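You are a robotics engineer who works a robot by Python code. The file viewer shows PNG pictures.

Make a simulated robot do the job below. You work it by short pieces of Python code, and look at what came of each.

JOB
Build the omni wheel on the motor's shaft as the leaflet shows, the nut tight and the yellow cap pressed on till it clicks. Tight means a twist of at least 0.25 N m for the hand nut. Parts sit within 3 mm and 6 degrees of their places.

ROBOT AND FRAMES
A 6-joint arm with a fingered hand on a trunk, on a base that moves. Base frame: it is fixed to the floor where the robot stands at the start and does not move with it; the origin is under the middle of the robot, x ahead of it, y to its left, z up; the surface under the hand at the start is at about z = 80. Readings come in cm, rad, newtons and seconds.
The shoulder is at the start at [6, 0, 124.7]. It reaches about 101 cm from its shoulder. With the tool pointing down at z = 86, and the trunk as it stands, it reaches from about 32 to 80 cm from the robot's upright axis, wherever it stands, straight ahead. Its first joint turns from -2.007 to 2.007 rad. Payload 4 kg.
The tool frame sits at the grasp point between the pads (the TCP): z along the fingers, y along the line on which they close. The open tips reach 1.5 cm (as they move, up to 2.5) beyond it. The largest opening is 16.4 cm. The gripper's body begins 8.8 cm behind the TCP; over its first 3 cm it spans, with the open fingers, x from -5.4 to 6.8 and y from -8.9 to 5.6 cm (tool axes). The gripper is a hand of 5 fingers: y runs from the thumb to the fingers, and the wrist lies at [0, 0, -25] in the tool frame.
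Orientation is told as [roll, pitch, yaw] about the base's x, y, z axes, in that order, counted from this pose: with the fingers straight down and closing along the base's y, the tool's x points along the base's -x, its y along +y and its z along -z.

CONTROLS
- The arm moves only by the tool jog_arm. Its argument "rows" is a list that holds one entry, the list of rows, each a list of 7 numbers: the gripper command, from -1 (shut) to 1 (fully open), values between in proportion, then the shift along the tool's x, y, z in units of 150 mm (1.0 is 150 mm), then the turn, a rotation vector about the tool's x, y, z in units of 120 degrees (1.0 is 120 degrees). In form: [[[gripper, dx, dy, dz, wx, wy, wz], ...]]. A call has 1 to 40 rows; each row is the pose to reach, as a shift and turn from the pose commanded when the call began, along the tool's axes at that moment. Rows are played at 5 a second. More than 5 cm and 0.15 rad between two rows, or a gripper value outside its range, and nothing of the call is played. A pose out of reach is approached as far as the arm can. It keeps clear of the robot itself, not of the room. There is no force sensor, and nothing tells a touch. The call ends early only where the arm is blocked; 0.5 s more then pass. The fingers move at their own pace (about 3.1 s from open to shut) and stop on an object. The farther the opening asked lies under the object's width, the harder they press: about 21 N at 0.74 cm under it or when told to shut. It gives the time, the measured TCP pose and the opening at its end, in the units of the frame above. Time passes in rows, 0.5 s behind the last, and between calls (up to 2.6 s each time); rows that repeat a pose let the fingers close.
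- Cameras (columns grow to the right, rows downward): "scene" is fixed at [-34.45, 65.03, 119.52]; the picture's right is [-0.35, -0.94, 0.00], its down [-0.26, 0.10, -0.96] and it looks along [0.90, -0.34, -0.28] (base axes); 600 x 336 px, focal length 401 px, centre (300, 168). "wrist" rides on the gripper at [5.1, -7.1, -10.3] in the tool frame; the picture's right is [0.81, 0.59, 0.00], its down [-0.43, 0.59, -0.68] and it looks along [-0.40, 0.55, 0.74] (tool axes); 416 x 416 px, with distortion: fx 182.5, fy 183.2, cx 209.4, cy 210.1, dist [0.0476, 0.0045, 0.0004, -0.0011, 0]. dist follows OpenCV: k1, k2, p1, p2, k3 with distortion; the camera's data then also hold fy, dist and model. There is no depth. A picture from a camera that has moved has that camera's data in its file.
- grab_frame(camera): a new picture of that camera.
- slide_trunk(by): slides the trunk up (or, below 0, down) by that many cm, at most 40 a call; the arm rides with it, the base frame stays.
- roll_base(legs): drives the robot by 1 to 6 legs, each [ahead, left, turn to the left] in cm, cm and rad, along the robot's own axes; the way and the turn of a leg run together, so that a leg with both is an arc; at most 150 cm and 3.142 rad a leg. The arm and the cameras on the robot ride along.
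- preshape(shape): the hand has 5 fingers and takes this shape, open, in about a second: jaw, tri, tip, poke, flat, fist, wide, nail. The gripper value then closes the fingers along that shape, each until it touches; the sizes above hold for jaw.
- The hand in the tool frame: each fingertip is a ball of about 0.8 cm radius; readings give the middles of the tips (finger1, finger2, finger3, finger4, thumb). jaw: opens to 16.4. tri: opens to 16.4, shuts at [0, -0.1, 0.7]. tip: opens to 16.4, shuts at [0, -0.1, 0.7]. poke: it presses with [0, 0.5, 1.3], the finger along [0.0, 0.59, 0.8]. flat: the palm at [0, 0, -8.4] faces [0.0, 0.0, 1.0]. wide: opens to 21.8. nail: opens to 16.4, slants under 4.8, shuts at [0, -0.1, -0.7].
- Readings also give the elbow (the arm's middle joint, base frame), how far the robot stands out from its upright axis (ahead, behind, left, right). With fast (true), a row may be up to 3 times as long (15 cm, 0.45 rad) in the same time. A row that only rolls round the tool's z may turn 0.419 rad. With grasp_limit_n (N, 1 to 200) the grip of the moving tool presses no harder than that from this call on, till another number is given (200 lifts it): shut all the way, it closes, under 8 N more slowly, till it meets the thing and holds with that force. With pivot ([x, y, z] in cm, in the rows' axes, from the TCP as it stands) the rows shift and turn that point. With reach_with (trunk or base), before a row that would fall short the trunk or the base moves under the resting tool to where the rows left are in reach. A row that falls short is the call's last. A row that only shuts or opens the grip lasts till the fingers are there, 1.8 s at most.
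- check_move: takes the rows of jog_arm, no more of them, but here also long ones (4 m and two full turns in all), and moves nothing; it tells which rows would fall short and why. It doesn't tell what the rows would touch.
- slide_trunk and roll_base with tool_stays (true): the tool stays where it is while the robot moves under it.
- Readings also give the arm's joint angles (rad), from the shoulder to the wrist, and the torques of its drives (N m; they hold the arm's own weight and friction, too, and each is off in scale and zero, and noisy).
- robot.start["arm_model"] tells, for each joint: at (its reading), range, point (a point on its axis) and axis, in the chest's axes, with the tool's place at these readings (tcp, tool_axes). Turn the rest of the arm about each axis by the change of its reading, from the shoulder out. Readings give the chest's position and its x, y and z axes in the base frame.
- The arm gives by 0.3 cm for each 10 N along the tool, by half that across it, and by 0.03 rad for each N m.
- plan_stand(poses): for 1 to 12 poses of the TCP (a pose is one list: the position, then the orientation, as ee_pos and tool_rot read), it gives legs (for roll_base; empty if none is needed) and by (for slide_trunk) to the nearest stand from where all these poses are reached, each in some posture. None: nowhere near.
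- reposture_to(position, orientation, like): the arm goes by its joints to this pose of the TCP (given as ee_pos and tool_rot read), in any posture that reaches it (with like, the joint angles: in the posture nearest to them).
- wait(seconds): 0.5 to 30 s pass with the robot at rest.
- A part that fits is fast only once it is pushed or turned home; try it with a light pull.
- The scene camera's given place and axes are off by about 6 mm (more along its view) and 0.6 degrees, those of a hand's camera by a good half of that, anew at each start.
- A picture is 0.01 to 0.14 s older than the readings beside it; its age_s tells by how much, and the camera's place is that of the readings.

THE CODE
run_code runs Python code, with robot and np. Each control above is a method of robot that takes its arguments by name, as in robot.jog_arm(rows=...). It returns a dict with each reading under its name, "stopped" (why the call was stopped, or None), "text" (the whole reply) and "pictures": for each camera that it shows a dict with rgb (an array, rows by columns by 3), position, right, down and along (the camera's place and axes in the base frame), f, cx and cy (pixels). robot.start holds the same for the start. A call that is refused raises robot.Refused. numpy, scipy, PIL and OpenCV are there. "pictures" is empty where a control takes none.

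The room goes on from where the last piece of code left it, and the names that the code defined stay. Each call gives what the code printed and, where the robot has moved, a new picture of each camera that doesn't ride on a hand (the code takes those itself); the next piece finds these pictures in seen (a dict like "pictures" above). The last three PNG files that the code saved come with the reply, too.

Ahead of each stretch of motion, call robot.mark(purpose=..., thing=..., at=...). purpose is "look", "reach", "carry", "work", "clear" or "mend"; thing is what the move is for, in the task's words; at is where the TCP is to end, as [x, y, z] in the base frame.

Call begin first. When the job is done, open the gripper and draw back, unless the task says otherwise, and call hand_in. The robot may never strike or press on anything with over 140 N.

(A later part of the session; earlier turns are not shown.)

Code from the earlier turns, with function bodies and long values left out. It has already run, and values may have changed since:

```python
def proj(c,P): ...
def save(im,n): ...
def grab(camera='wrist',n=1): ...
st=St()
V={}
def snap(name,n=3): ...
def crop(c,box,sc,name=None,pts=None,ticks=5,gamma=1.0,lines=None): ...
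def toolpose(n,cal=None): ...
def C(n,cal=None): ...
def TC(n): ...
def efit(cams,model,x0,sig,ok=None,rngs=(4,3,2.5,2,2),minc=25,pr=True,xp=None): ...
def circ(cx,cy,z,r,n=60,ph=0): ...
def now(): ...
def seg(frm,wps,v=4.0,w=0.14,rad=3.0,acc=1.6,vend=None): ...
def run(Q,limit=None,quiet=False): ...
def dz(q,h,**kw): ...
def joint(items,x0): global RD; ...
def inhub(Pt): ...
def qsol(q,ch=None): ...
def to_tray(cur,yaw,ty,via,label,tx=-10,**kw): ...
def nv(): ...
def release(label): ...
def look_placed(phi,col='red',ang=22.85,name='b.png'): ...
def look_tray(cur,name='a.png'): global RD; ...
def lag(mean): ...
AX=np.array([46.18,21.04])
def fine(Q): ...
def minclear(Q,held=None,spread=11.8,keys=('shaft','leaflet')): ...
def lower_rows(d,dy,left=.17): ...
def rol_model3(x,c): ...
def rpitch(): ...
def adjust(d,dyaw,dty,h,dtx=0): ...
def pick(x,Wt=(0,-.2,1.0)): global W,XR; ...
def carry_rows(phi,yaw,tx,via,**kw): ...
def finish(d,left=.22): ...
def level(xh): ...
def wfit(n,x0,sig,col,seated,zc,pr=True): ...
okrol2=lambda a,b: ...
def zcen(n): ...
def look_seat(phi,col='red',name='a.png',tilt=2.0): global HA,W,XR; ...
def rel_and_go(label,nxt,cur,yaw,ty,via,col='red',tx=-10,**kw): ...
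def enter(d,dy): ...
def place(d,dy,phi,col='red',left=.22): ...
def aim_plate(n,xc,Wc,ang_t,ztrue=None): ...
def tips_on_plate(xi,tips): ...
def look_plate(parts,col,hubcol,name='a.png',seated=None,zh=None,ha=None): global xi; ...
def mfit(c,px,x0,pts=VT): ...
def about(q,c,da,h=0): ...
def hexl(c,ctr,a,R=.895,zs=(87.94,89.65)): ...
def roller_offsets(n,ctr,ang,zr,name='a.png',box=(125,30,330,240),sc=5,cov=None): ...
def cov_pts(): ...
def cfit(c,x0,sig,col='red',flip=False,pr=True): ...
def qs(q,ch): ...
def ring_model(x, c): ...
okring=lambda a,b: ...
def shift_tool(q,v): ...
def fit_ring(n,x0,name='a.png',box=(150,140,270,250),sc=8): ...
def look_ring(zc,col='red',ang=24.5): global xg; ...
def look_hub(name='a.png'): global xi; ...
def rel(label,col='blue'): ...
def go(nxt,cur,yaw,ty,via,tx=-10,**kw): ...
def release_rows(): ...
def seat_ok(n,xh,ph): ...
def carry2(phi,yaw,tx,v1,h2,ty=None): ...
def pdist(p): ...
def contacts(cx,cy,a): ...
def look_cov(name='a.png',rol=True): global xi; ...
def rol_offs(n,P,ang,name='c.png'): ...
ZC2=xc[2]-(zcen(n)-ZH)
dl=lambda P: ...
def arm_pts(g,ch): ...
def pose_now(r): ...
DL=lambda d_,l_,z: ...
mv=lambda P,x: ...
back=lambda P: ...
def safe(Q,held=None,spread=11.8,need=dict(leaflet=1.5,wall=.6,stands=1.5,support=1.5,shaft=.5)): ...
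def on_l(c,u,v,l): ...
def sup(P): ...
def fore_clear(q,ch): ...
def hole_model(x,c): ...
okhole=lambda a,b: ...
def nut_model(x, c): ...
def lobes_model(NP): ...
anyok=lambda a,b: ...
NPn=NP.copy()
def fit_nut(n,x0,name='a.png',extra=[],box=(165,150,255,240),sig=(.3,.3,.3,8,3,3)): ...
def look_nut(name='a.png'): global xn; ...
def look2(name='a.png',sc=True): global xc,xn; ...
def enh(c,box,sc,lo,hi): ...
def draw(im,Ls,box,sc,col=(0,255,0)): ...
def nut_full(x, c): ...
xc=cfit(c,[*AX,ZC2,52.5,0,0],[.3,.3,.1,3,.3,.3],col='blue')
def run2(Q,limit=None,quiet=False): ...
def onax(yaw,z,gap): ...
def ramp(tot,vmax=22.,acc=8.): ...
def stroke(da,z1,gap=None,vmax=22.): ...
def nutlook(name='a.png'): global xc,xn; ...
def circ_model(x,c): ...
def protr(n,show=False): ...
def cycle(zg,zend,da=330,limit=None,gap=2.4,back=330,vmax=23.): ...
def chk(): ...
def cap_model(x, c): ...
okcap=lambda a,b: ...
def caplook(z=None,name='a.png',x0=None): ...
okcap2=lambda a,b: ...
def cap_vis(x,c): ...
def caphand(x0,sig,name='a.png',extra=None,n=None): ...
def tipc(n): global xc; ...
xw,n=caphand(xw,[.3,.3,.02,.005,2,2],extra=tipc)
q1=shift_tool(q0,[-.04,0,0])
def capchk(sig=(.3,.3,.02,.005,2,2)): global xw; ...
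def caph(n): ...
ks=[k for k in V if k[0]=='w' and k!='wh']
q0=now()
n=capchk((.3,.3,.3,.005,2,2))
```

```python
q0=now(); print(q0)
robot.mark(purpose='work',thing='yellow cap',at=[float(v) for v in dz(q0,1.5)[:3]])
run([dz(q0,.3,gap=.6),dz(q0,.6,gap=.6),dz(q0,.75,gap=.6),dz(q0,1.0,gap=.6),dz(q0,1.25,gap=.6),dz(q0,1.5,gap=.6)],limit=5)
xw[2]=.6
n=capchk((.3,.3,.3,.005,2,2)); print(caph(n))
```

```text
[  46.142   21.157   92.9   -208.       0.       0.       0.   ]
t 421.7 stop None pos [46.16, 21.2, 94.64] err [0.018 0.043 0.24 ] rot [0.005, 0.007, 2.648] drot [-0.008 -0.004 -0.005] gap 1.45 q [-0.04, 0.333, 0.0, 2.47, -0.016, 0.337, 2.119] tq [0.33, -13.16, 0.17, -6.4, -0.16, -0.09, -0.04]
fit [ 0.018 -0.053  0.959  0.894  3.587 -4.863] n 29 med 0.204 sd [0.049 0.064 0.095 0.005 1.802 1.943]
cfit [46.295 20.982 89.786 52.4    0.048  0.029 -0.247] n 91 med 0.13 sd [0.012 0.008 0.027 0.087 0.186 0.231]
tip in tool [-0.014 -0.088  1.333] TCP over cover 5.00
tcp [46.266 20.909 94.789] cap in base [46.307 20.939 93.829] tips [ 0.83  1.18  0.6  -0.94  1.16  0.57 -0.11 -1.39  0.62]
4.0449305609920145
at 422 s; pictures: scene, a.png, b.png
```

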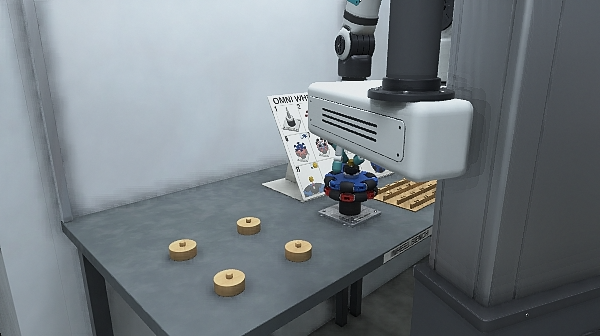

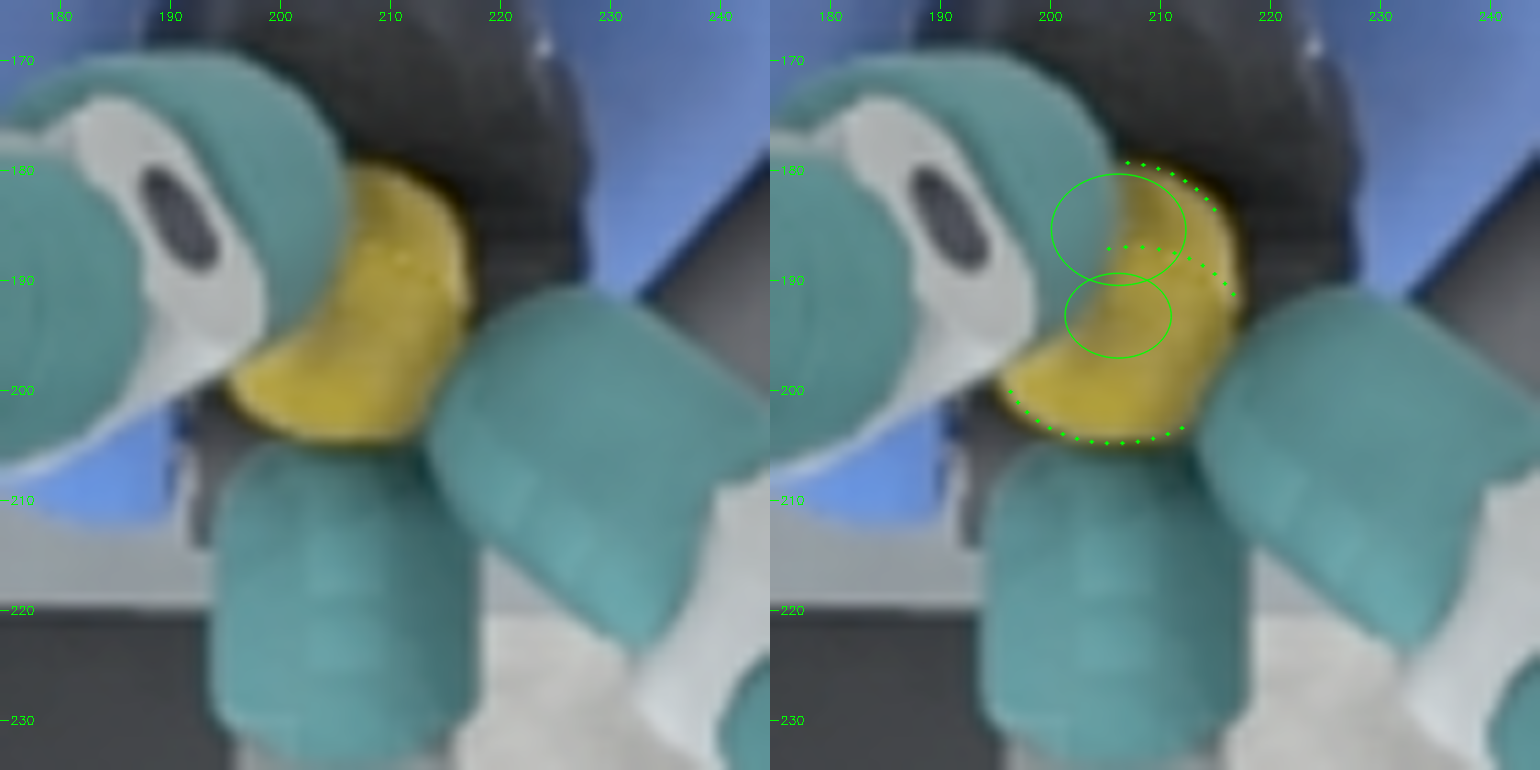

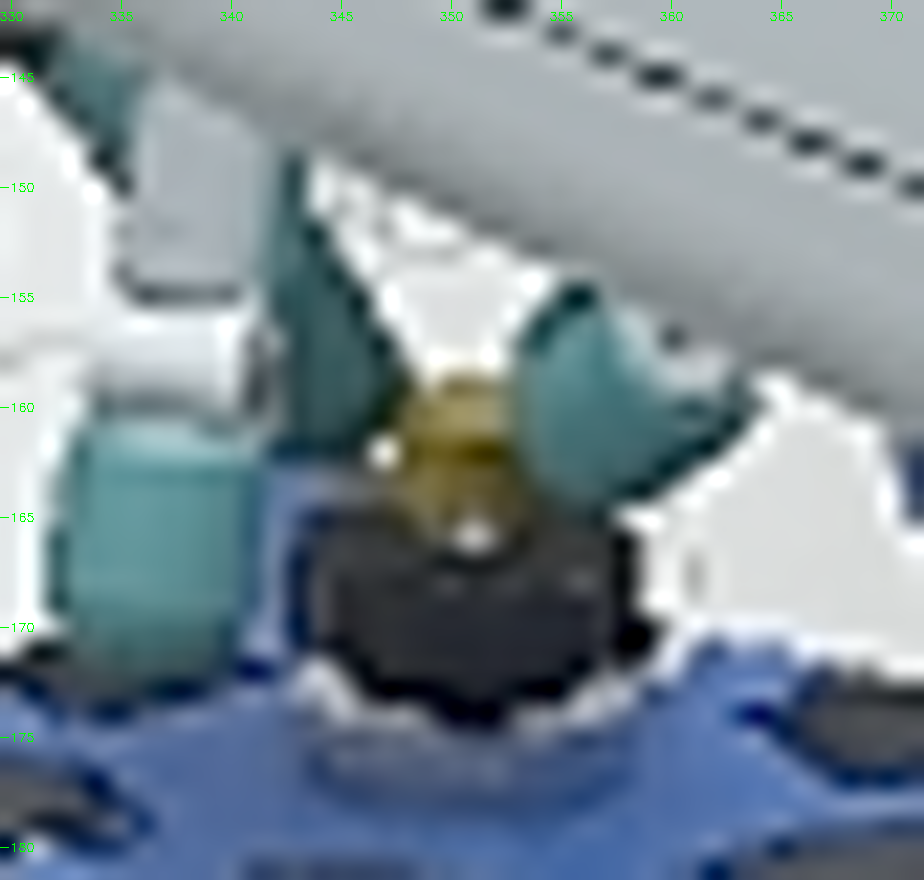

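```python
q0=now(); q1=shift_tool(q0,[0,-.05,0]); print(q0)
robot.mark(purpose='work',thing='yellow cap',at=[float(v) for v in dz(q1,-.3)[:3]])
run([dz(q1,.45,gap=.6),dz(q1,.9,gap=0.),dz(q1,1.0,gap=0.),dz(q1,1.0,gap=0.),dz(q1,.65,gap=0.),dz(q1,.3,gap=0.),dz(q1,0,gap=0.),dz(q1,-.3,gap=0.)],limit=200)
def presslook():
    n=nv(); snap(n,6); L=tipc(n); c=C(n)
    L=[proj(c,circ(*xc[:2],xc[2]+4.045,.89)),proj(c,circ(*xc[:2],xc[2]+2.995,.89))]
    b=(175,155,245,225); save(np.hstack([crop(c,b,11,None,ticks=10,gamma=.7),crop(c,b,11,None,ticks=10,gamma=.7,lines=L)]),'a.png')
    V['s']=grab('scene',8); crop(V['s'],(330,142,372,182),22,'b.png',gamma=.7); print(np.array(st.r['fingertips'])[[1,2,4]].ravel())
presslook()
```

```text
[  46.142   21.157   94.4   -208.       0.6      0.       0.   ]
t 423.6 stop None pos [46.11, 21.29, 95.11] err [-0.055  0.089  1.01 ] rot [0.001, 0.008, 2.649] drot [-0.005 -0.007 -0.004] gap 0.04 q [-0.04, 0.319, 0.0, 2.47, -0.01, 0.347, 2.115] tq [1.73, -5.48, 0.17, -1.59, -0.37, -0.21, -0.07]
cfit [46.222 20.99  89.717 52.385  0.015 -0.045 -0.312] n 97 med 0.11 sd [0.012 0.008 0.027 0.09  0.189 0.214]
tip in tool [-0.013  0.066  1.889] TCP over cover 5.56
[ 0.73  0.87  0.83 -0.69  0.85  0.85  0.07 -0.5   0.43]
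at 424 s; pictures: scene, a.png, b.png
```

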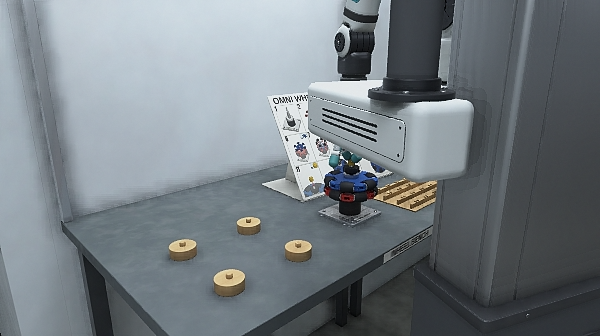

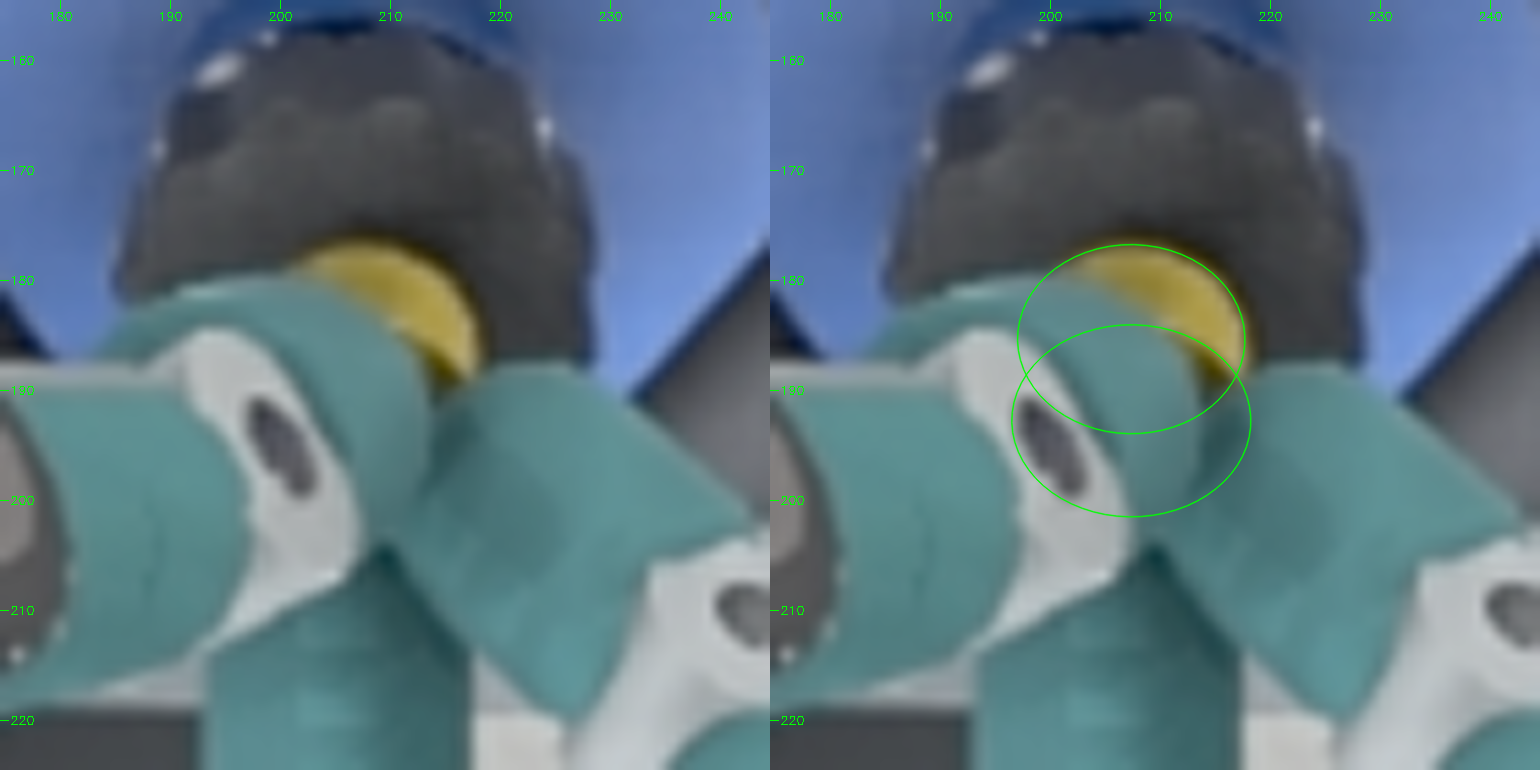

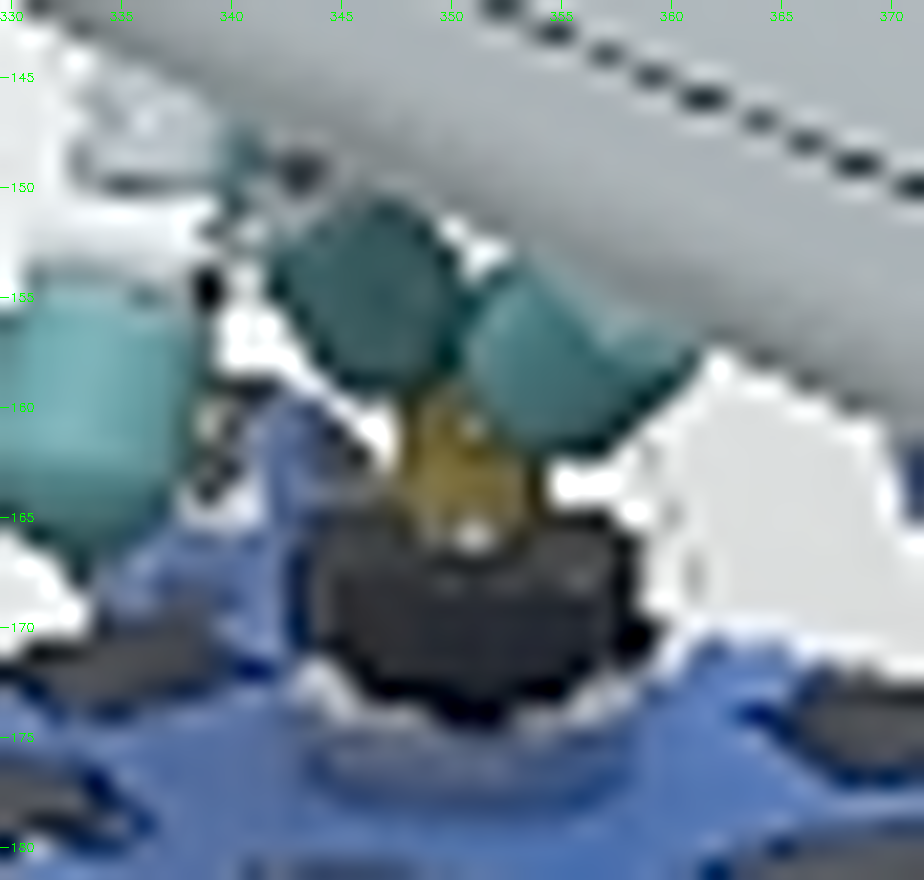

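```python
q0=now()
run([dz(q0,-.3),dz(q0,-.55)])
presslook()
```

```text
t 424.2 stop None pos [46.14, 21.32, 95.06] err [-0.025  0.119  1.51 ] rot [-0.001, 0.01, 2.649] drot [-0.004 -0.009 -0.004] gap 0.11 q [-0.04, 0.323, 0.0, 2.466, -0.005, 0.342, 2.108] tq [2.71, 0.83, 0.19, 0.58, -0.58, -0.6, -0.05]
cfit [46.258 21.027 89.71  52.35   0.081 -0.045 -0.263] n 96 med 0.13 sd [0.012 0.008 0.027 0.091 0.189 0.22 ]
tip in tool [-0.031  0.131  1.863] TCP over cover 5.53
[ 0.73  0.87  0.83 -0.85  0.89  0.83  0.02 -0.39  0.38]
at 424 s; pictures: scene, a.png, b.png
```

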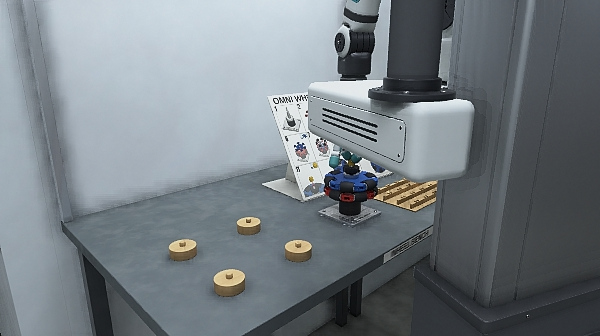

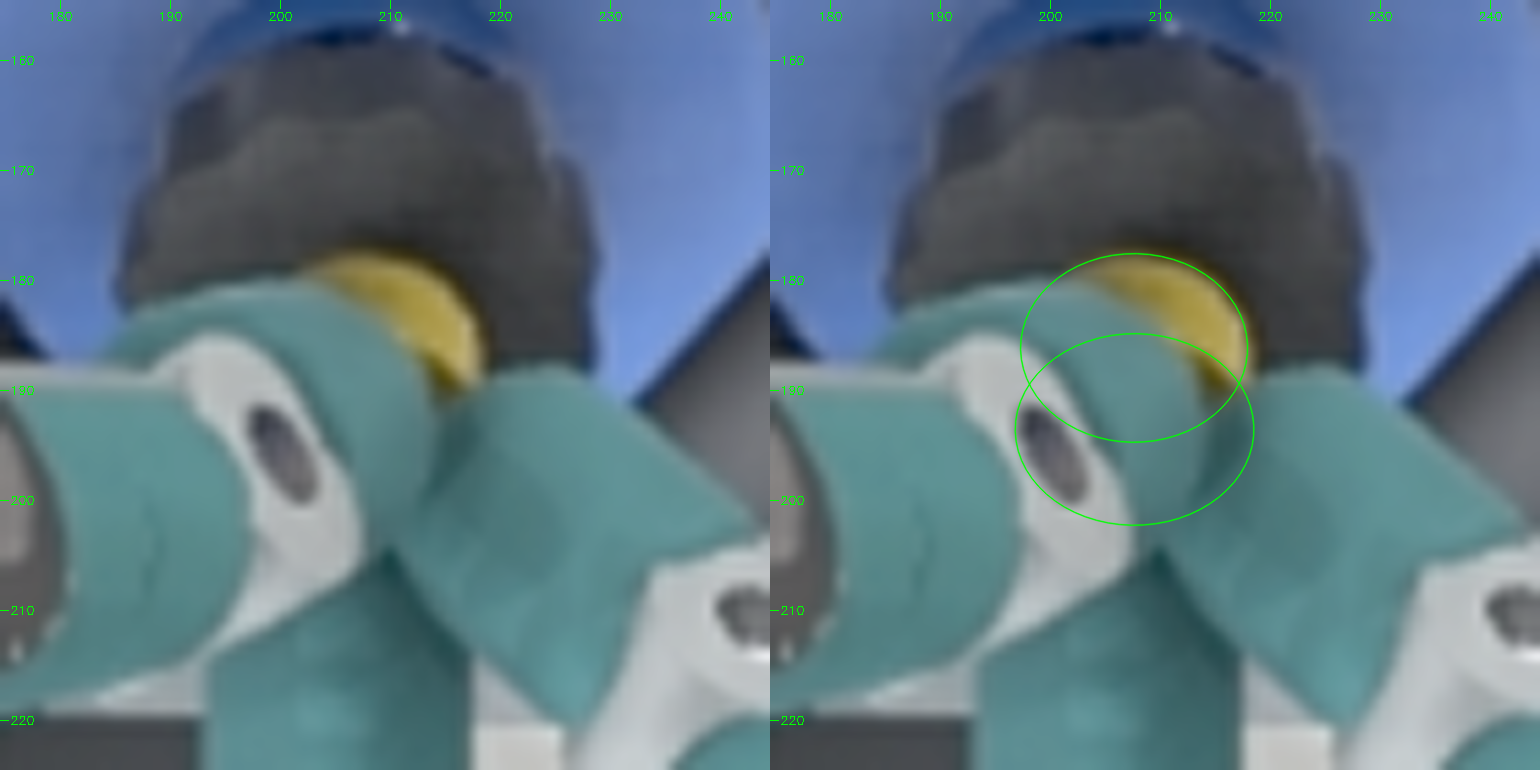

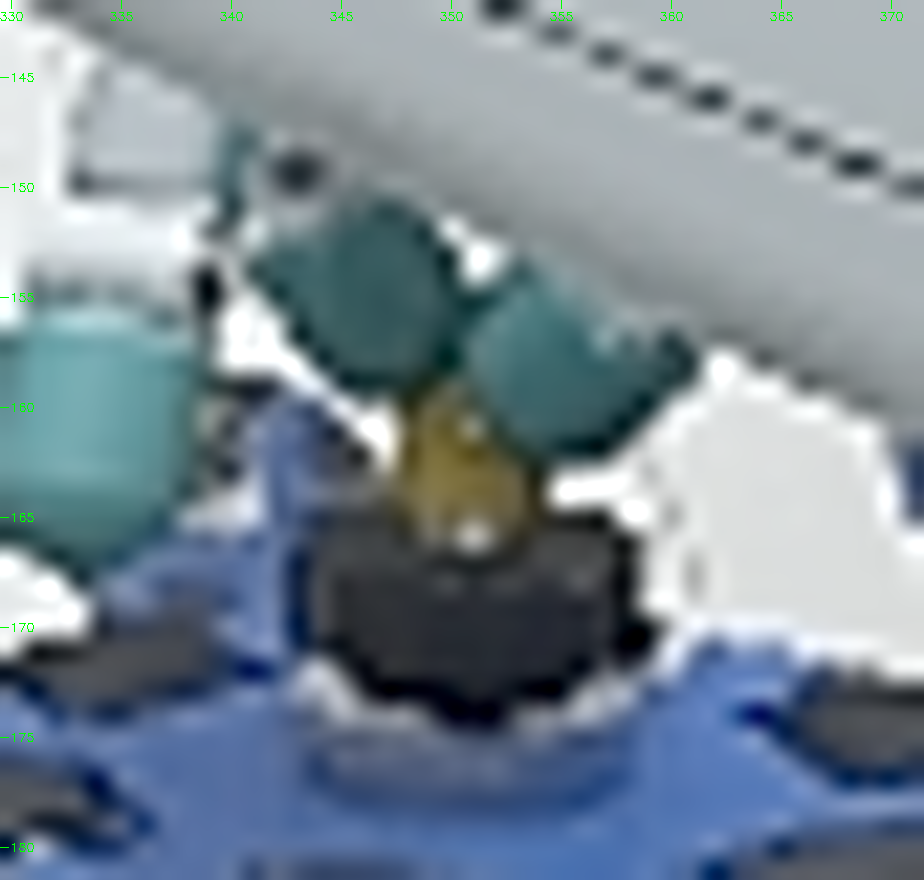

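```python
q0=now(); qe=np.r_[DL(54,9,105.),q0[3],9.,0,0]
Q=seg(q0,[dz(q0,2.6),dz(q0,6.,gap=4.),qe],v=3.,rad=[.5,3.],acc=1.0); Q=list(Q)+[qe,qe]
safe(Q[4:],need=dict(leaflet=3,wall=3,stands=3,support=1.5,shaft=.5)); print(np.round(Q,1))
robot.mark(purpose='clear',thing='yellow cap',at=[float(v) for v in qe[:3]])
run(Q)
n=nv(); snap(n,8); c=C(n); crop(c,(0,0,416,416),2,'a.png',ticks=50)
u=proj(c,np.array([[*AX,90]]))[0]; print(u)
b=(max(0,int(u[0])-65),max(0,int(u[1])-65),min(416,int(u[0])+65),min(416,int(u[1])+65)); crop(c,b,7,'b.png',ticks=20,gamma=.7)
V['s']=grab('scene',8); crop(V['s'],(305,145,400,235),10,'c.png',gamma=.7,ticks=10)
```

```text
6 {'leaflet': 11.7, 'wall': 31.08, 'stands': 18.0, 'support': 94.5, 'shaft': 7.75} forearm 30.0
[[  46.2   21.2   94.2 -208.     0.     0.     0. ]
 [  46.2   21.2   95.9 -208.     0.     0.     0. ]
 [  46.2   21.3   98.5 -208.     2.8    0.     0. ]
 [  46.2   23.1  100.8 -208.     5.1    0.     0. ]
 [  46.3   25.5  102.5 -208.     6.7    0.     0. ]
 [  46.3   27.5  103.9 -208.     8.     0.     0. ]
 [  46.4   28.7  104.7 -208.     8.7    0.     0. ]
 [  46.4   29.1  105.  -208.     9.     0.     0. ]
 [  46.4   29.1  105.  -208.     9.     0.     0. ]
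 [  46.4   29.1  105.  -208.     9.     0.     0. ]]
t 426.7 stop None pos [46.28, 28.9, 105.02] err [-0.115 -0.161  0.02 ] rot [0.004, 0.003, 2.647] drot [-0.005 -0.001 -0.006] gap 7.01 q [-0.274, 0.051, 0.0, 2.423, -0.009, 0.67, 2.347] tq [0.13, -9.58, 0.27, -8.96, -0.08, -0.02, -0.04]
[254.349 156.675]
at 427 s; pictures: scene, a.png, b.png, c.png
```

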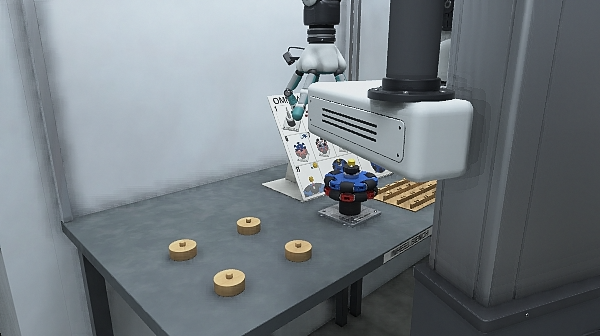

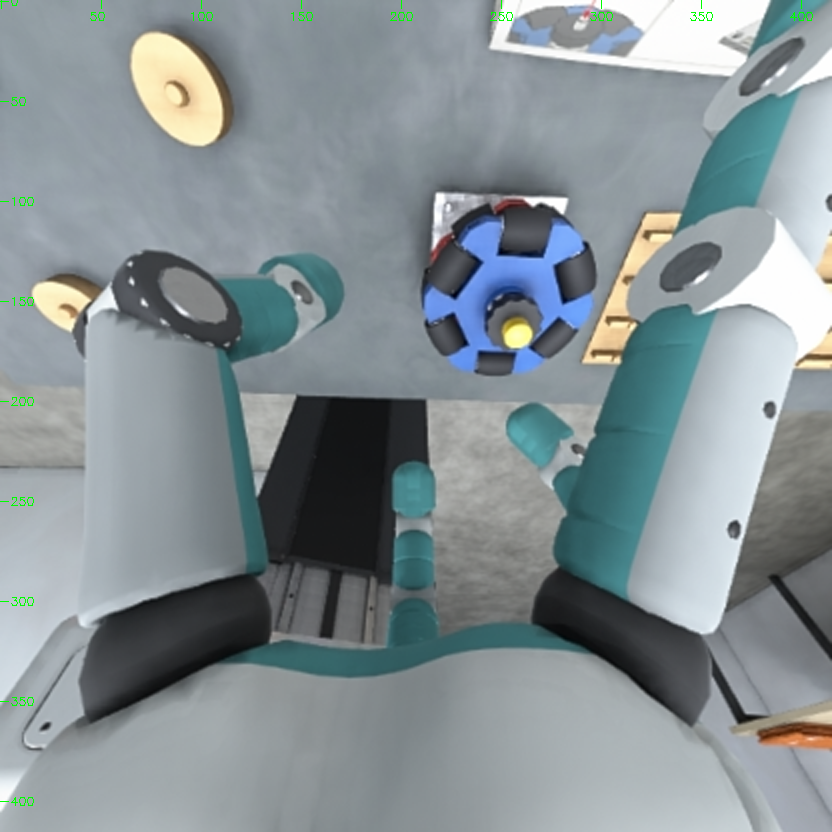

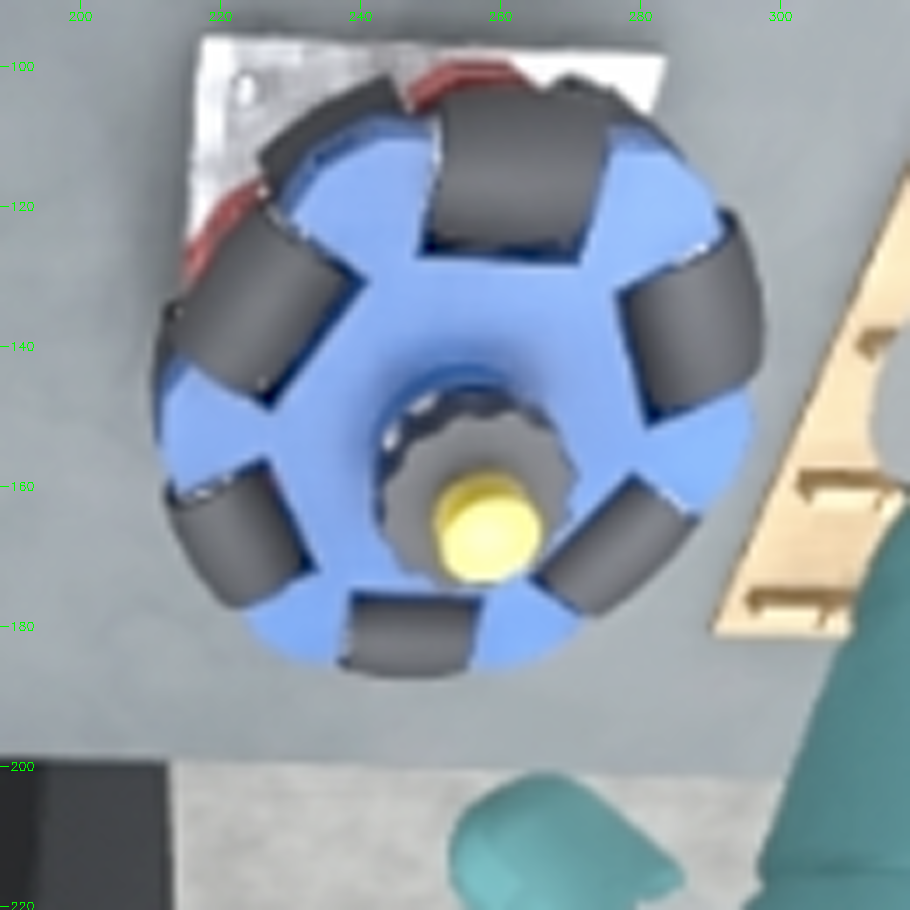

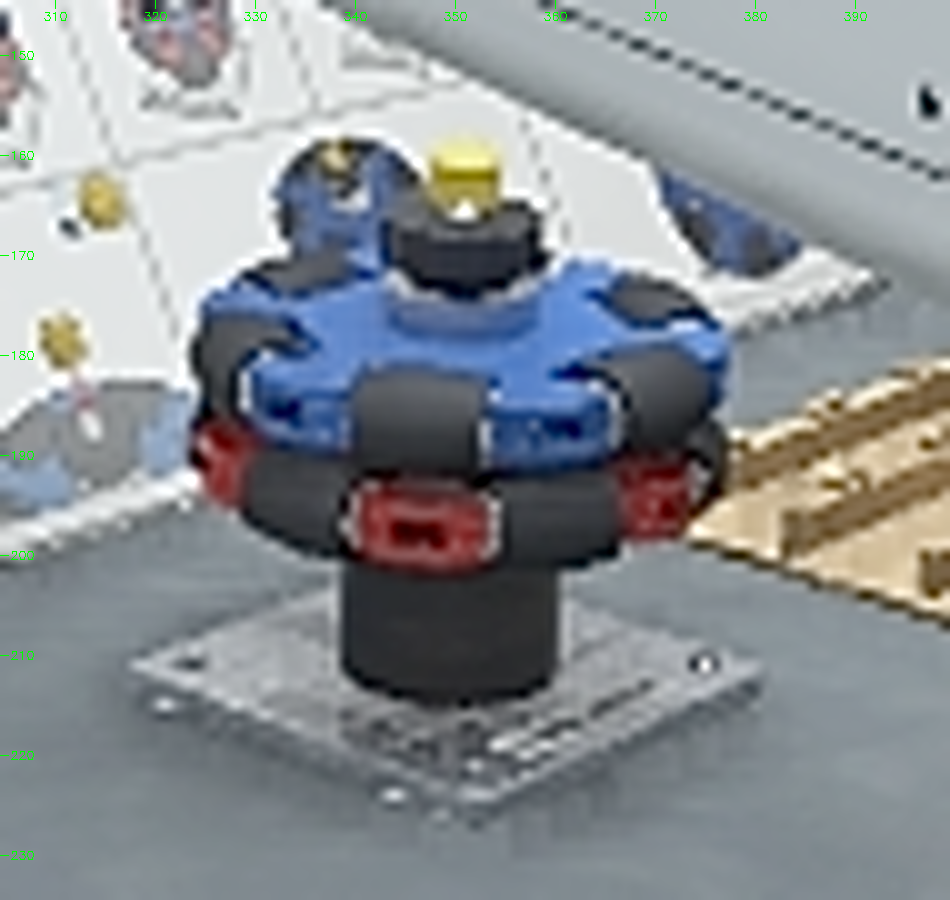

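```python
xc=cfit(c,[*AX,ZC2,52.5,0,0],[.4,.4,.2,3,.5,.5],col='blue')
xk2=efit([c],cap_model,[*xc[:2],xc[2]+4.05,.89,0,0],[.03,.03,.3,.02,.3,.3],okcap,minc=15); print('cap top over cover',xk2[2]-xc[2])
mod=lambda x,c_:[a[:120] for a in lobes_model(NPn)([x[0],x[1],x[2],x[3],0,0],c_)]
for a0 in (0,10,20):
    x_=efit([c],mod,[*xc[:2],xc[2]+2.6,a0],[.03,.03,.2,8],anyok,minc=5,rngs=(2,1.6,1.3),pr=False); m_,nn_,g_=efit.M[0]
    print(x_,x_[2]-xc[2],np.sum(np.abs(np.sum((proj(c,mod(x_,c)[0])-m_)*nn_,1))[g_]<.3))
# same convention for the picture taken right after tightening
c2=C('w169'); xc2=cfit(c2,[*AX,ZC2,52.5,0,0],[.4,.4,.2,3,.5,.5],col='blue',pr=False)
for a0 in (0,10,20):
    x2=efit([c2],mod,[*xc2[:2],xc2[2]+2.6,a0],[.03,.03,.2,8],anyok,minc=5,rngs=(2,1.6,1.3),pr=False); m_,nn_,g_=efit.M[0]
    print('before',x2[3]%30,np.sum(np.abs(np.sum((proj(c2,mod(x2,c2)[0])-m_)*nn_,1))[g_]<.3))
crop(V['s'],(150,80,440,310),4,'a.png',ticks=50)
```

```text
cfit [46.338 21.231 89.569 52.344 -0.033  0.18  -0.108] n 135 med 0.11 sd [0.017 0.025 0.054 0.102 0.273 0.272]
fit [46.319 21.247 93.63   0.915 -0.018 -0.055] n 48 med 0.084 sd [0.023 0.03  0.058 0.007 0.297 0.303]
cap top over cover 4.060676061741319
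[46.294 21.23  92.204  0.085] 2.6351244944085295 46
[45.933 20.707 91.155 14.394] 1.585217600243567 79
[46.018 20.828 91.439 15.173] 1.869850329182725 75
before 0.32933330469329075 41
before 14.112049354776413 100
before 15.071362540101669 98
at 427 s; pictures: a.png
```

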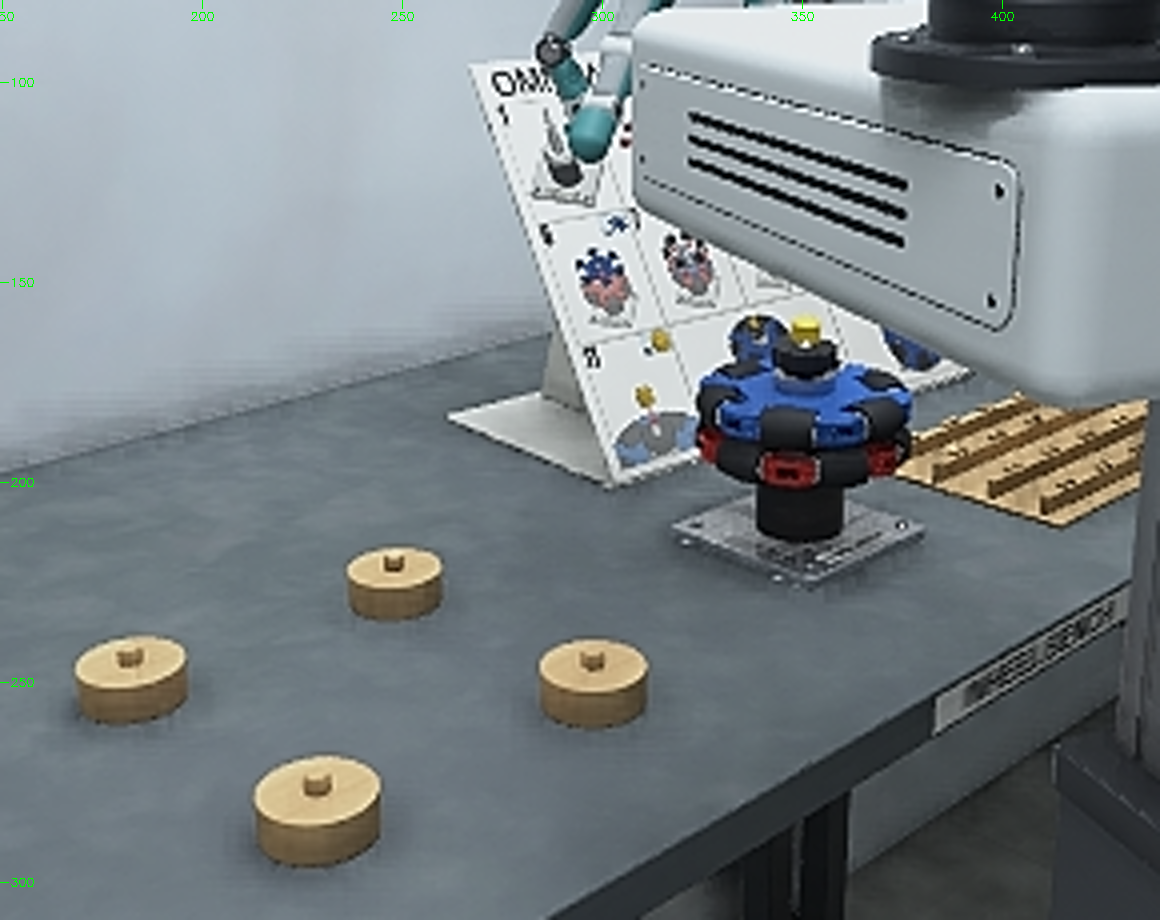

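Request:
hand_in()

```text
Handed in.
```

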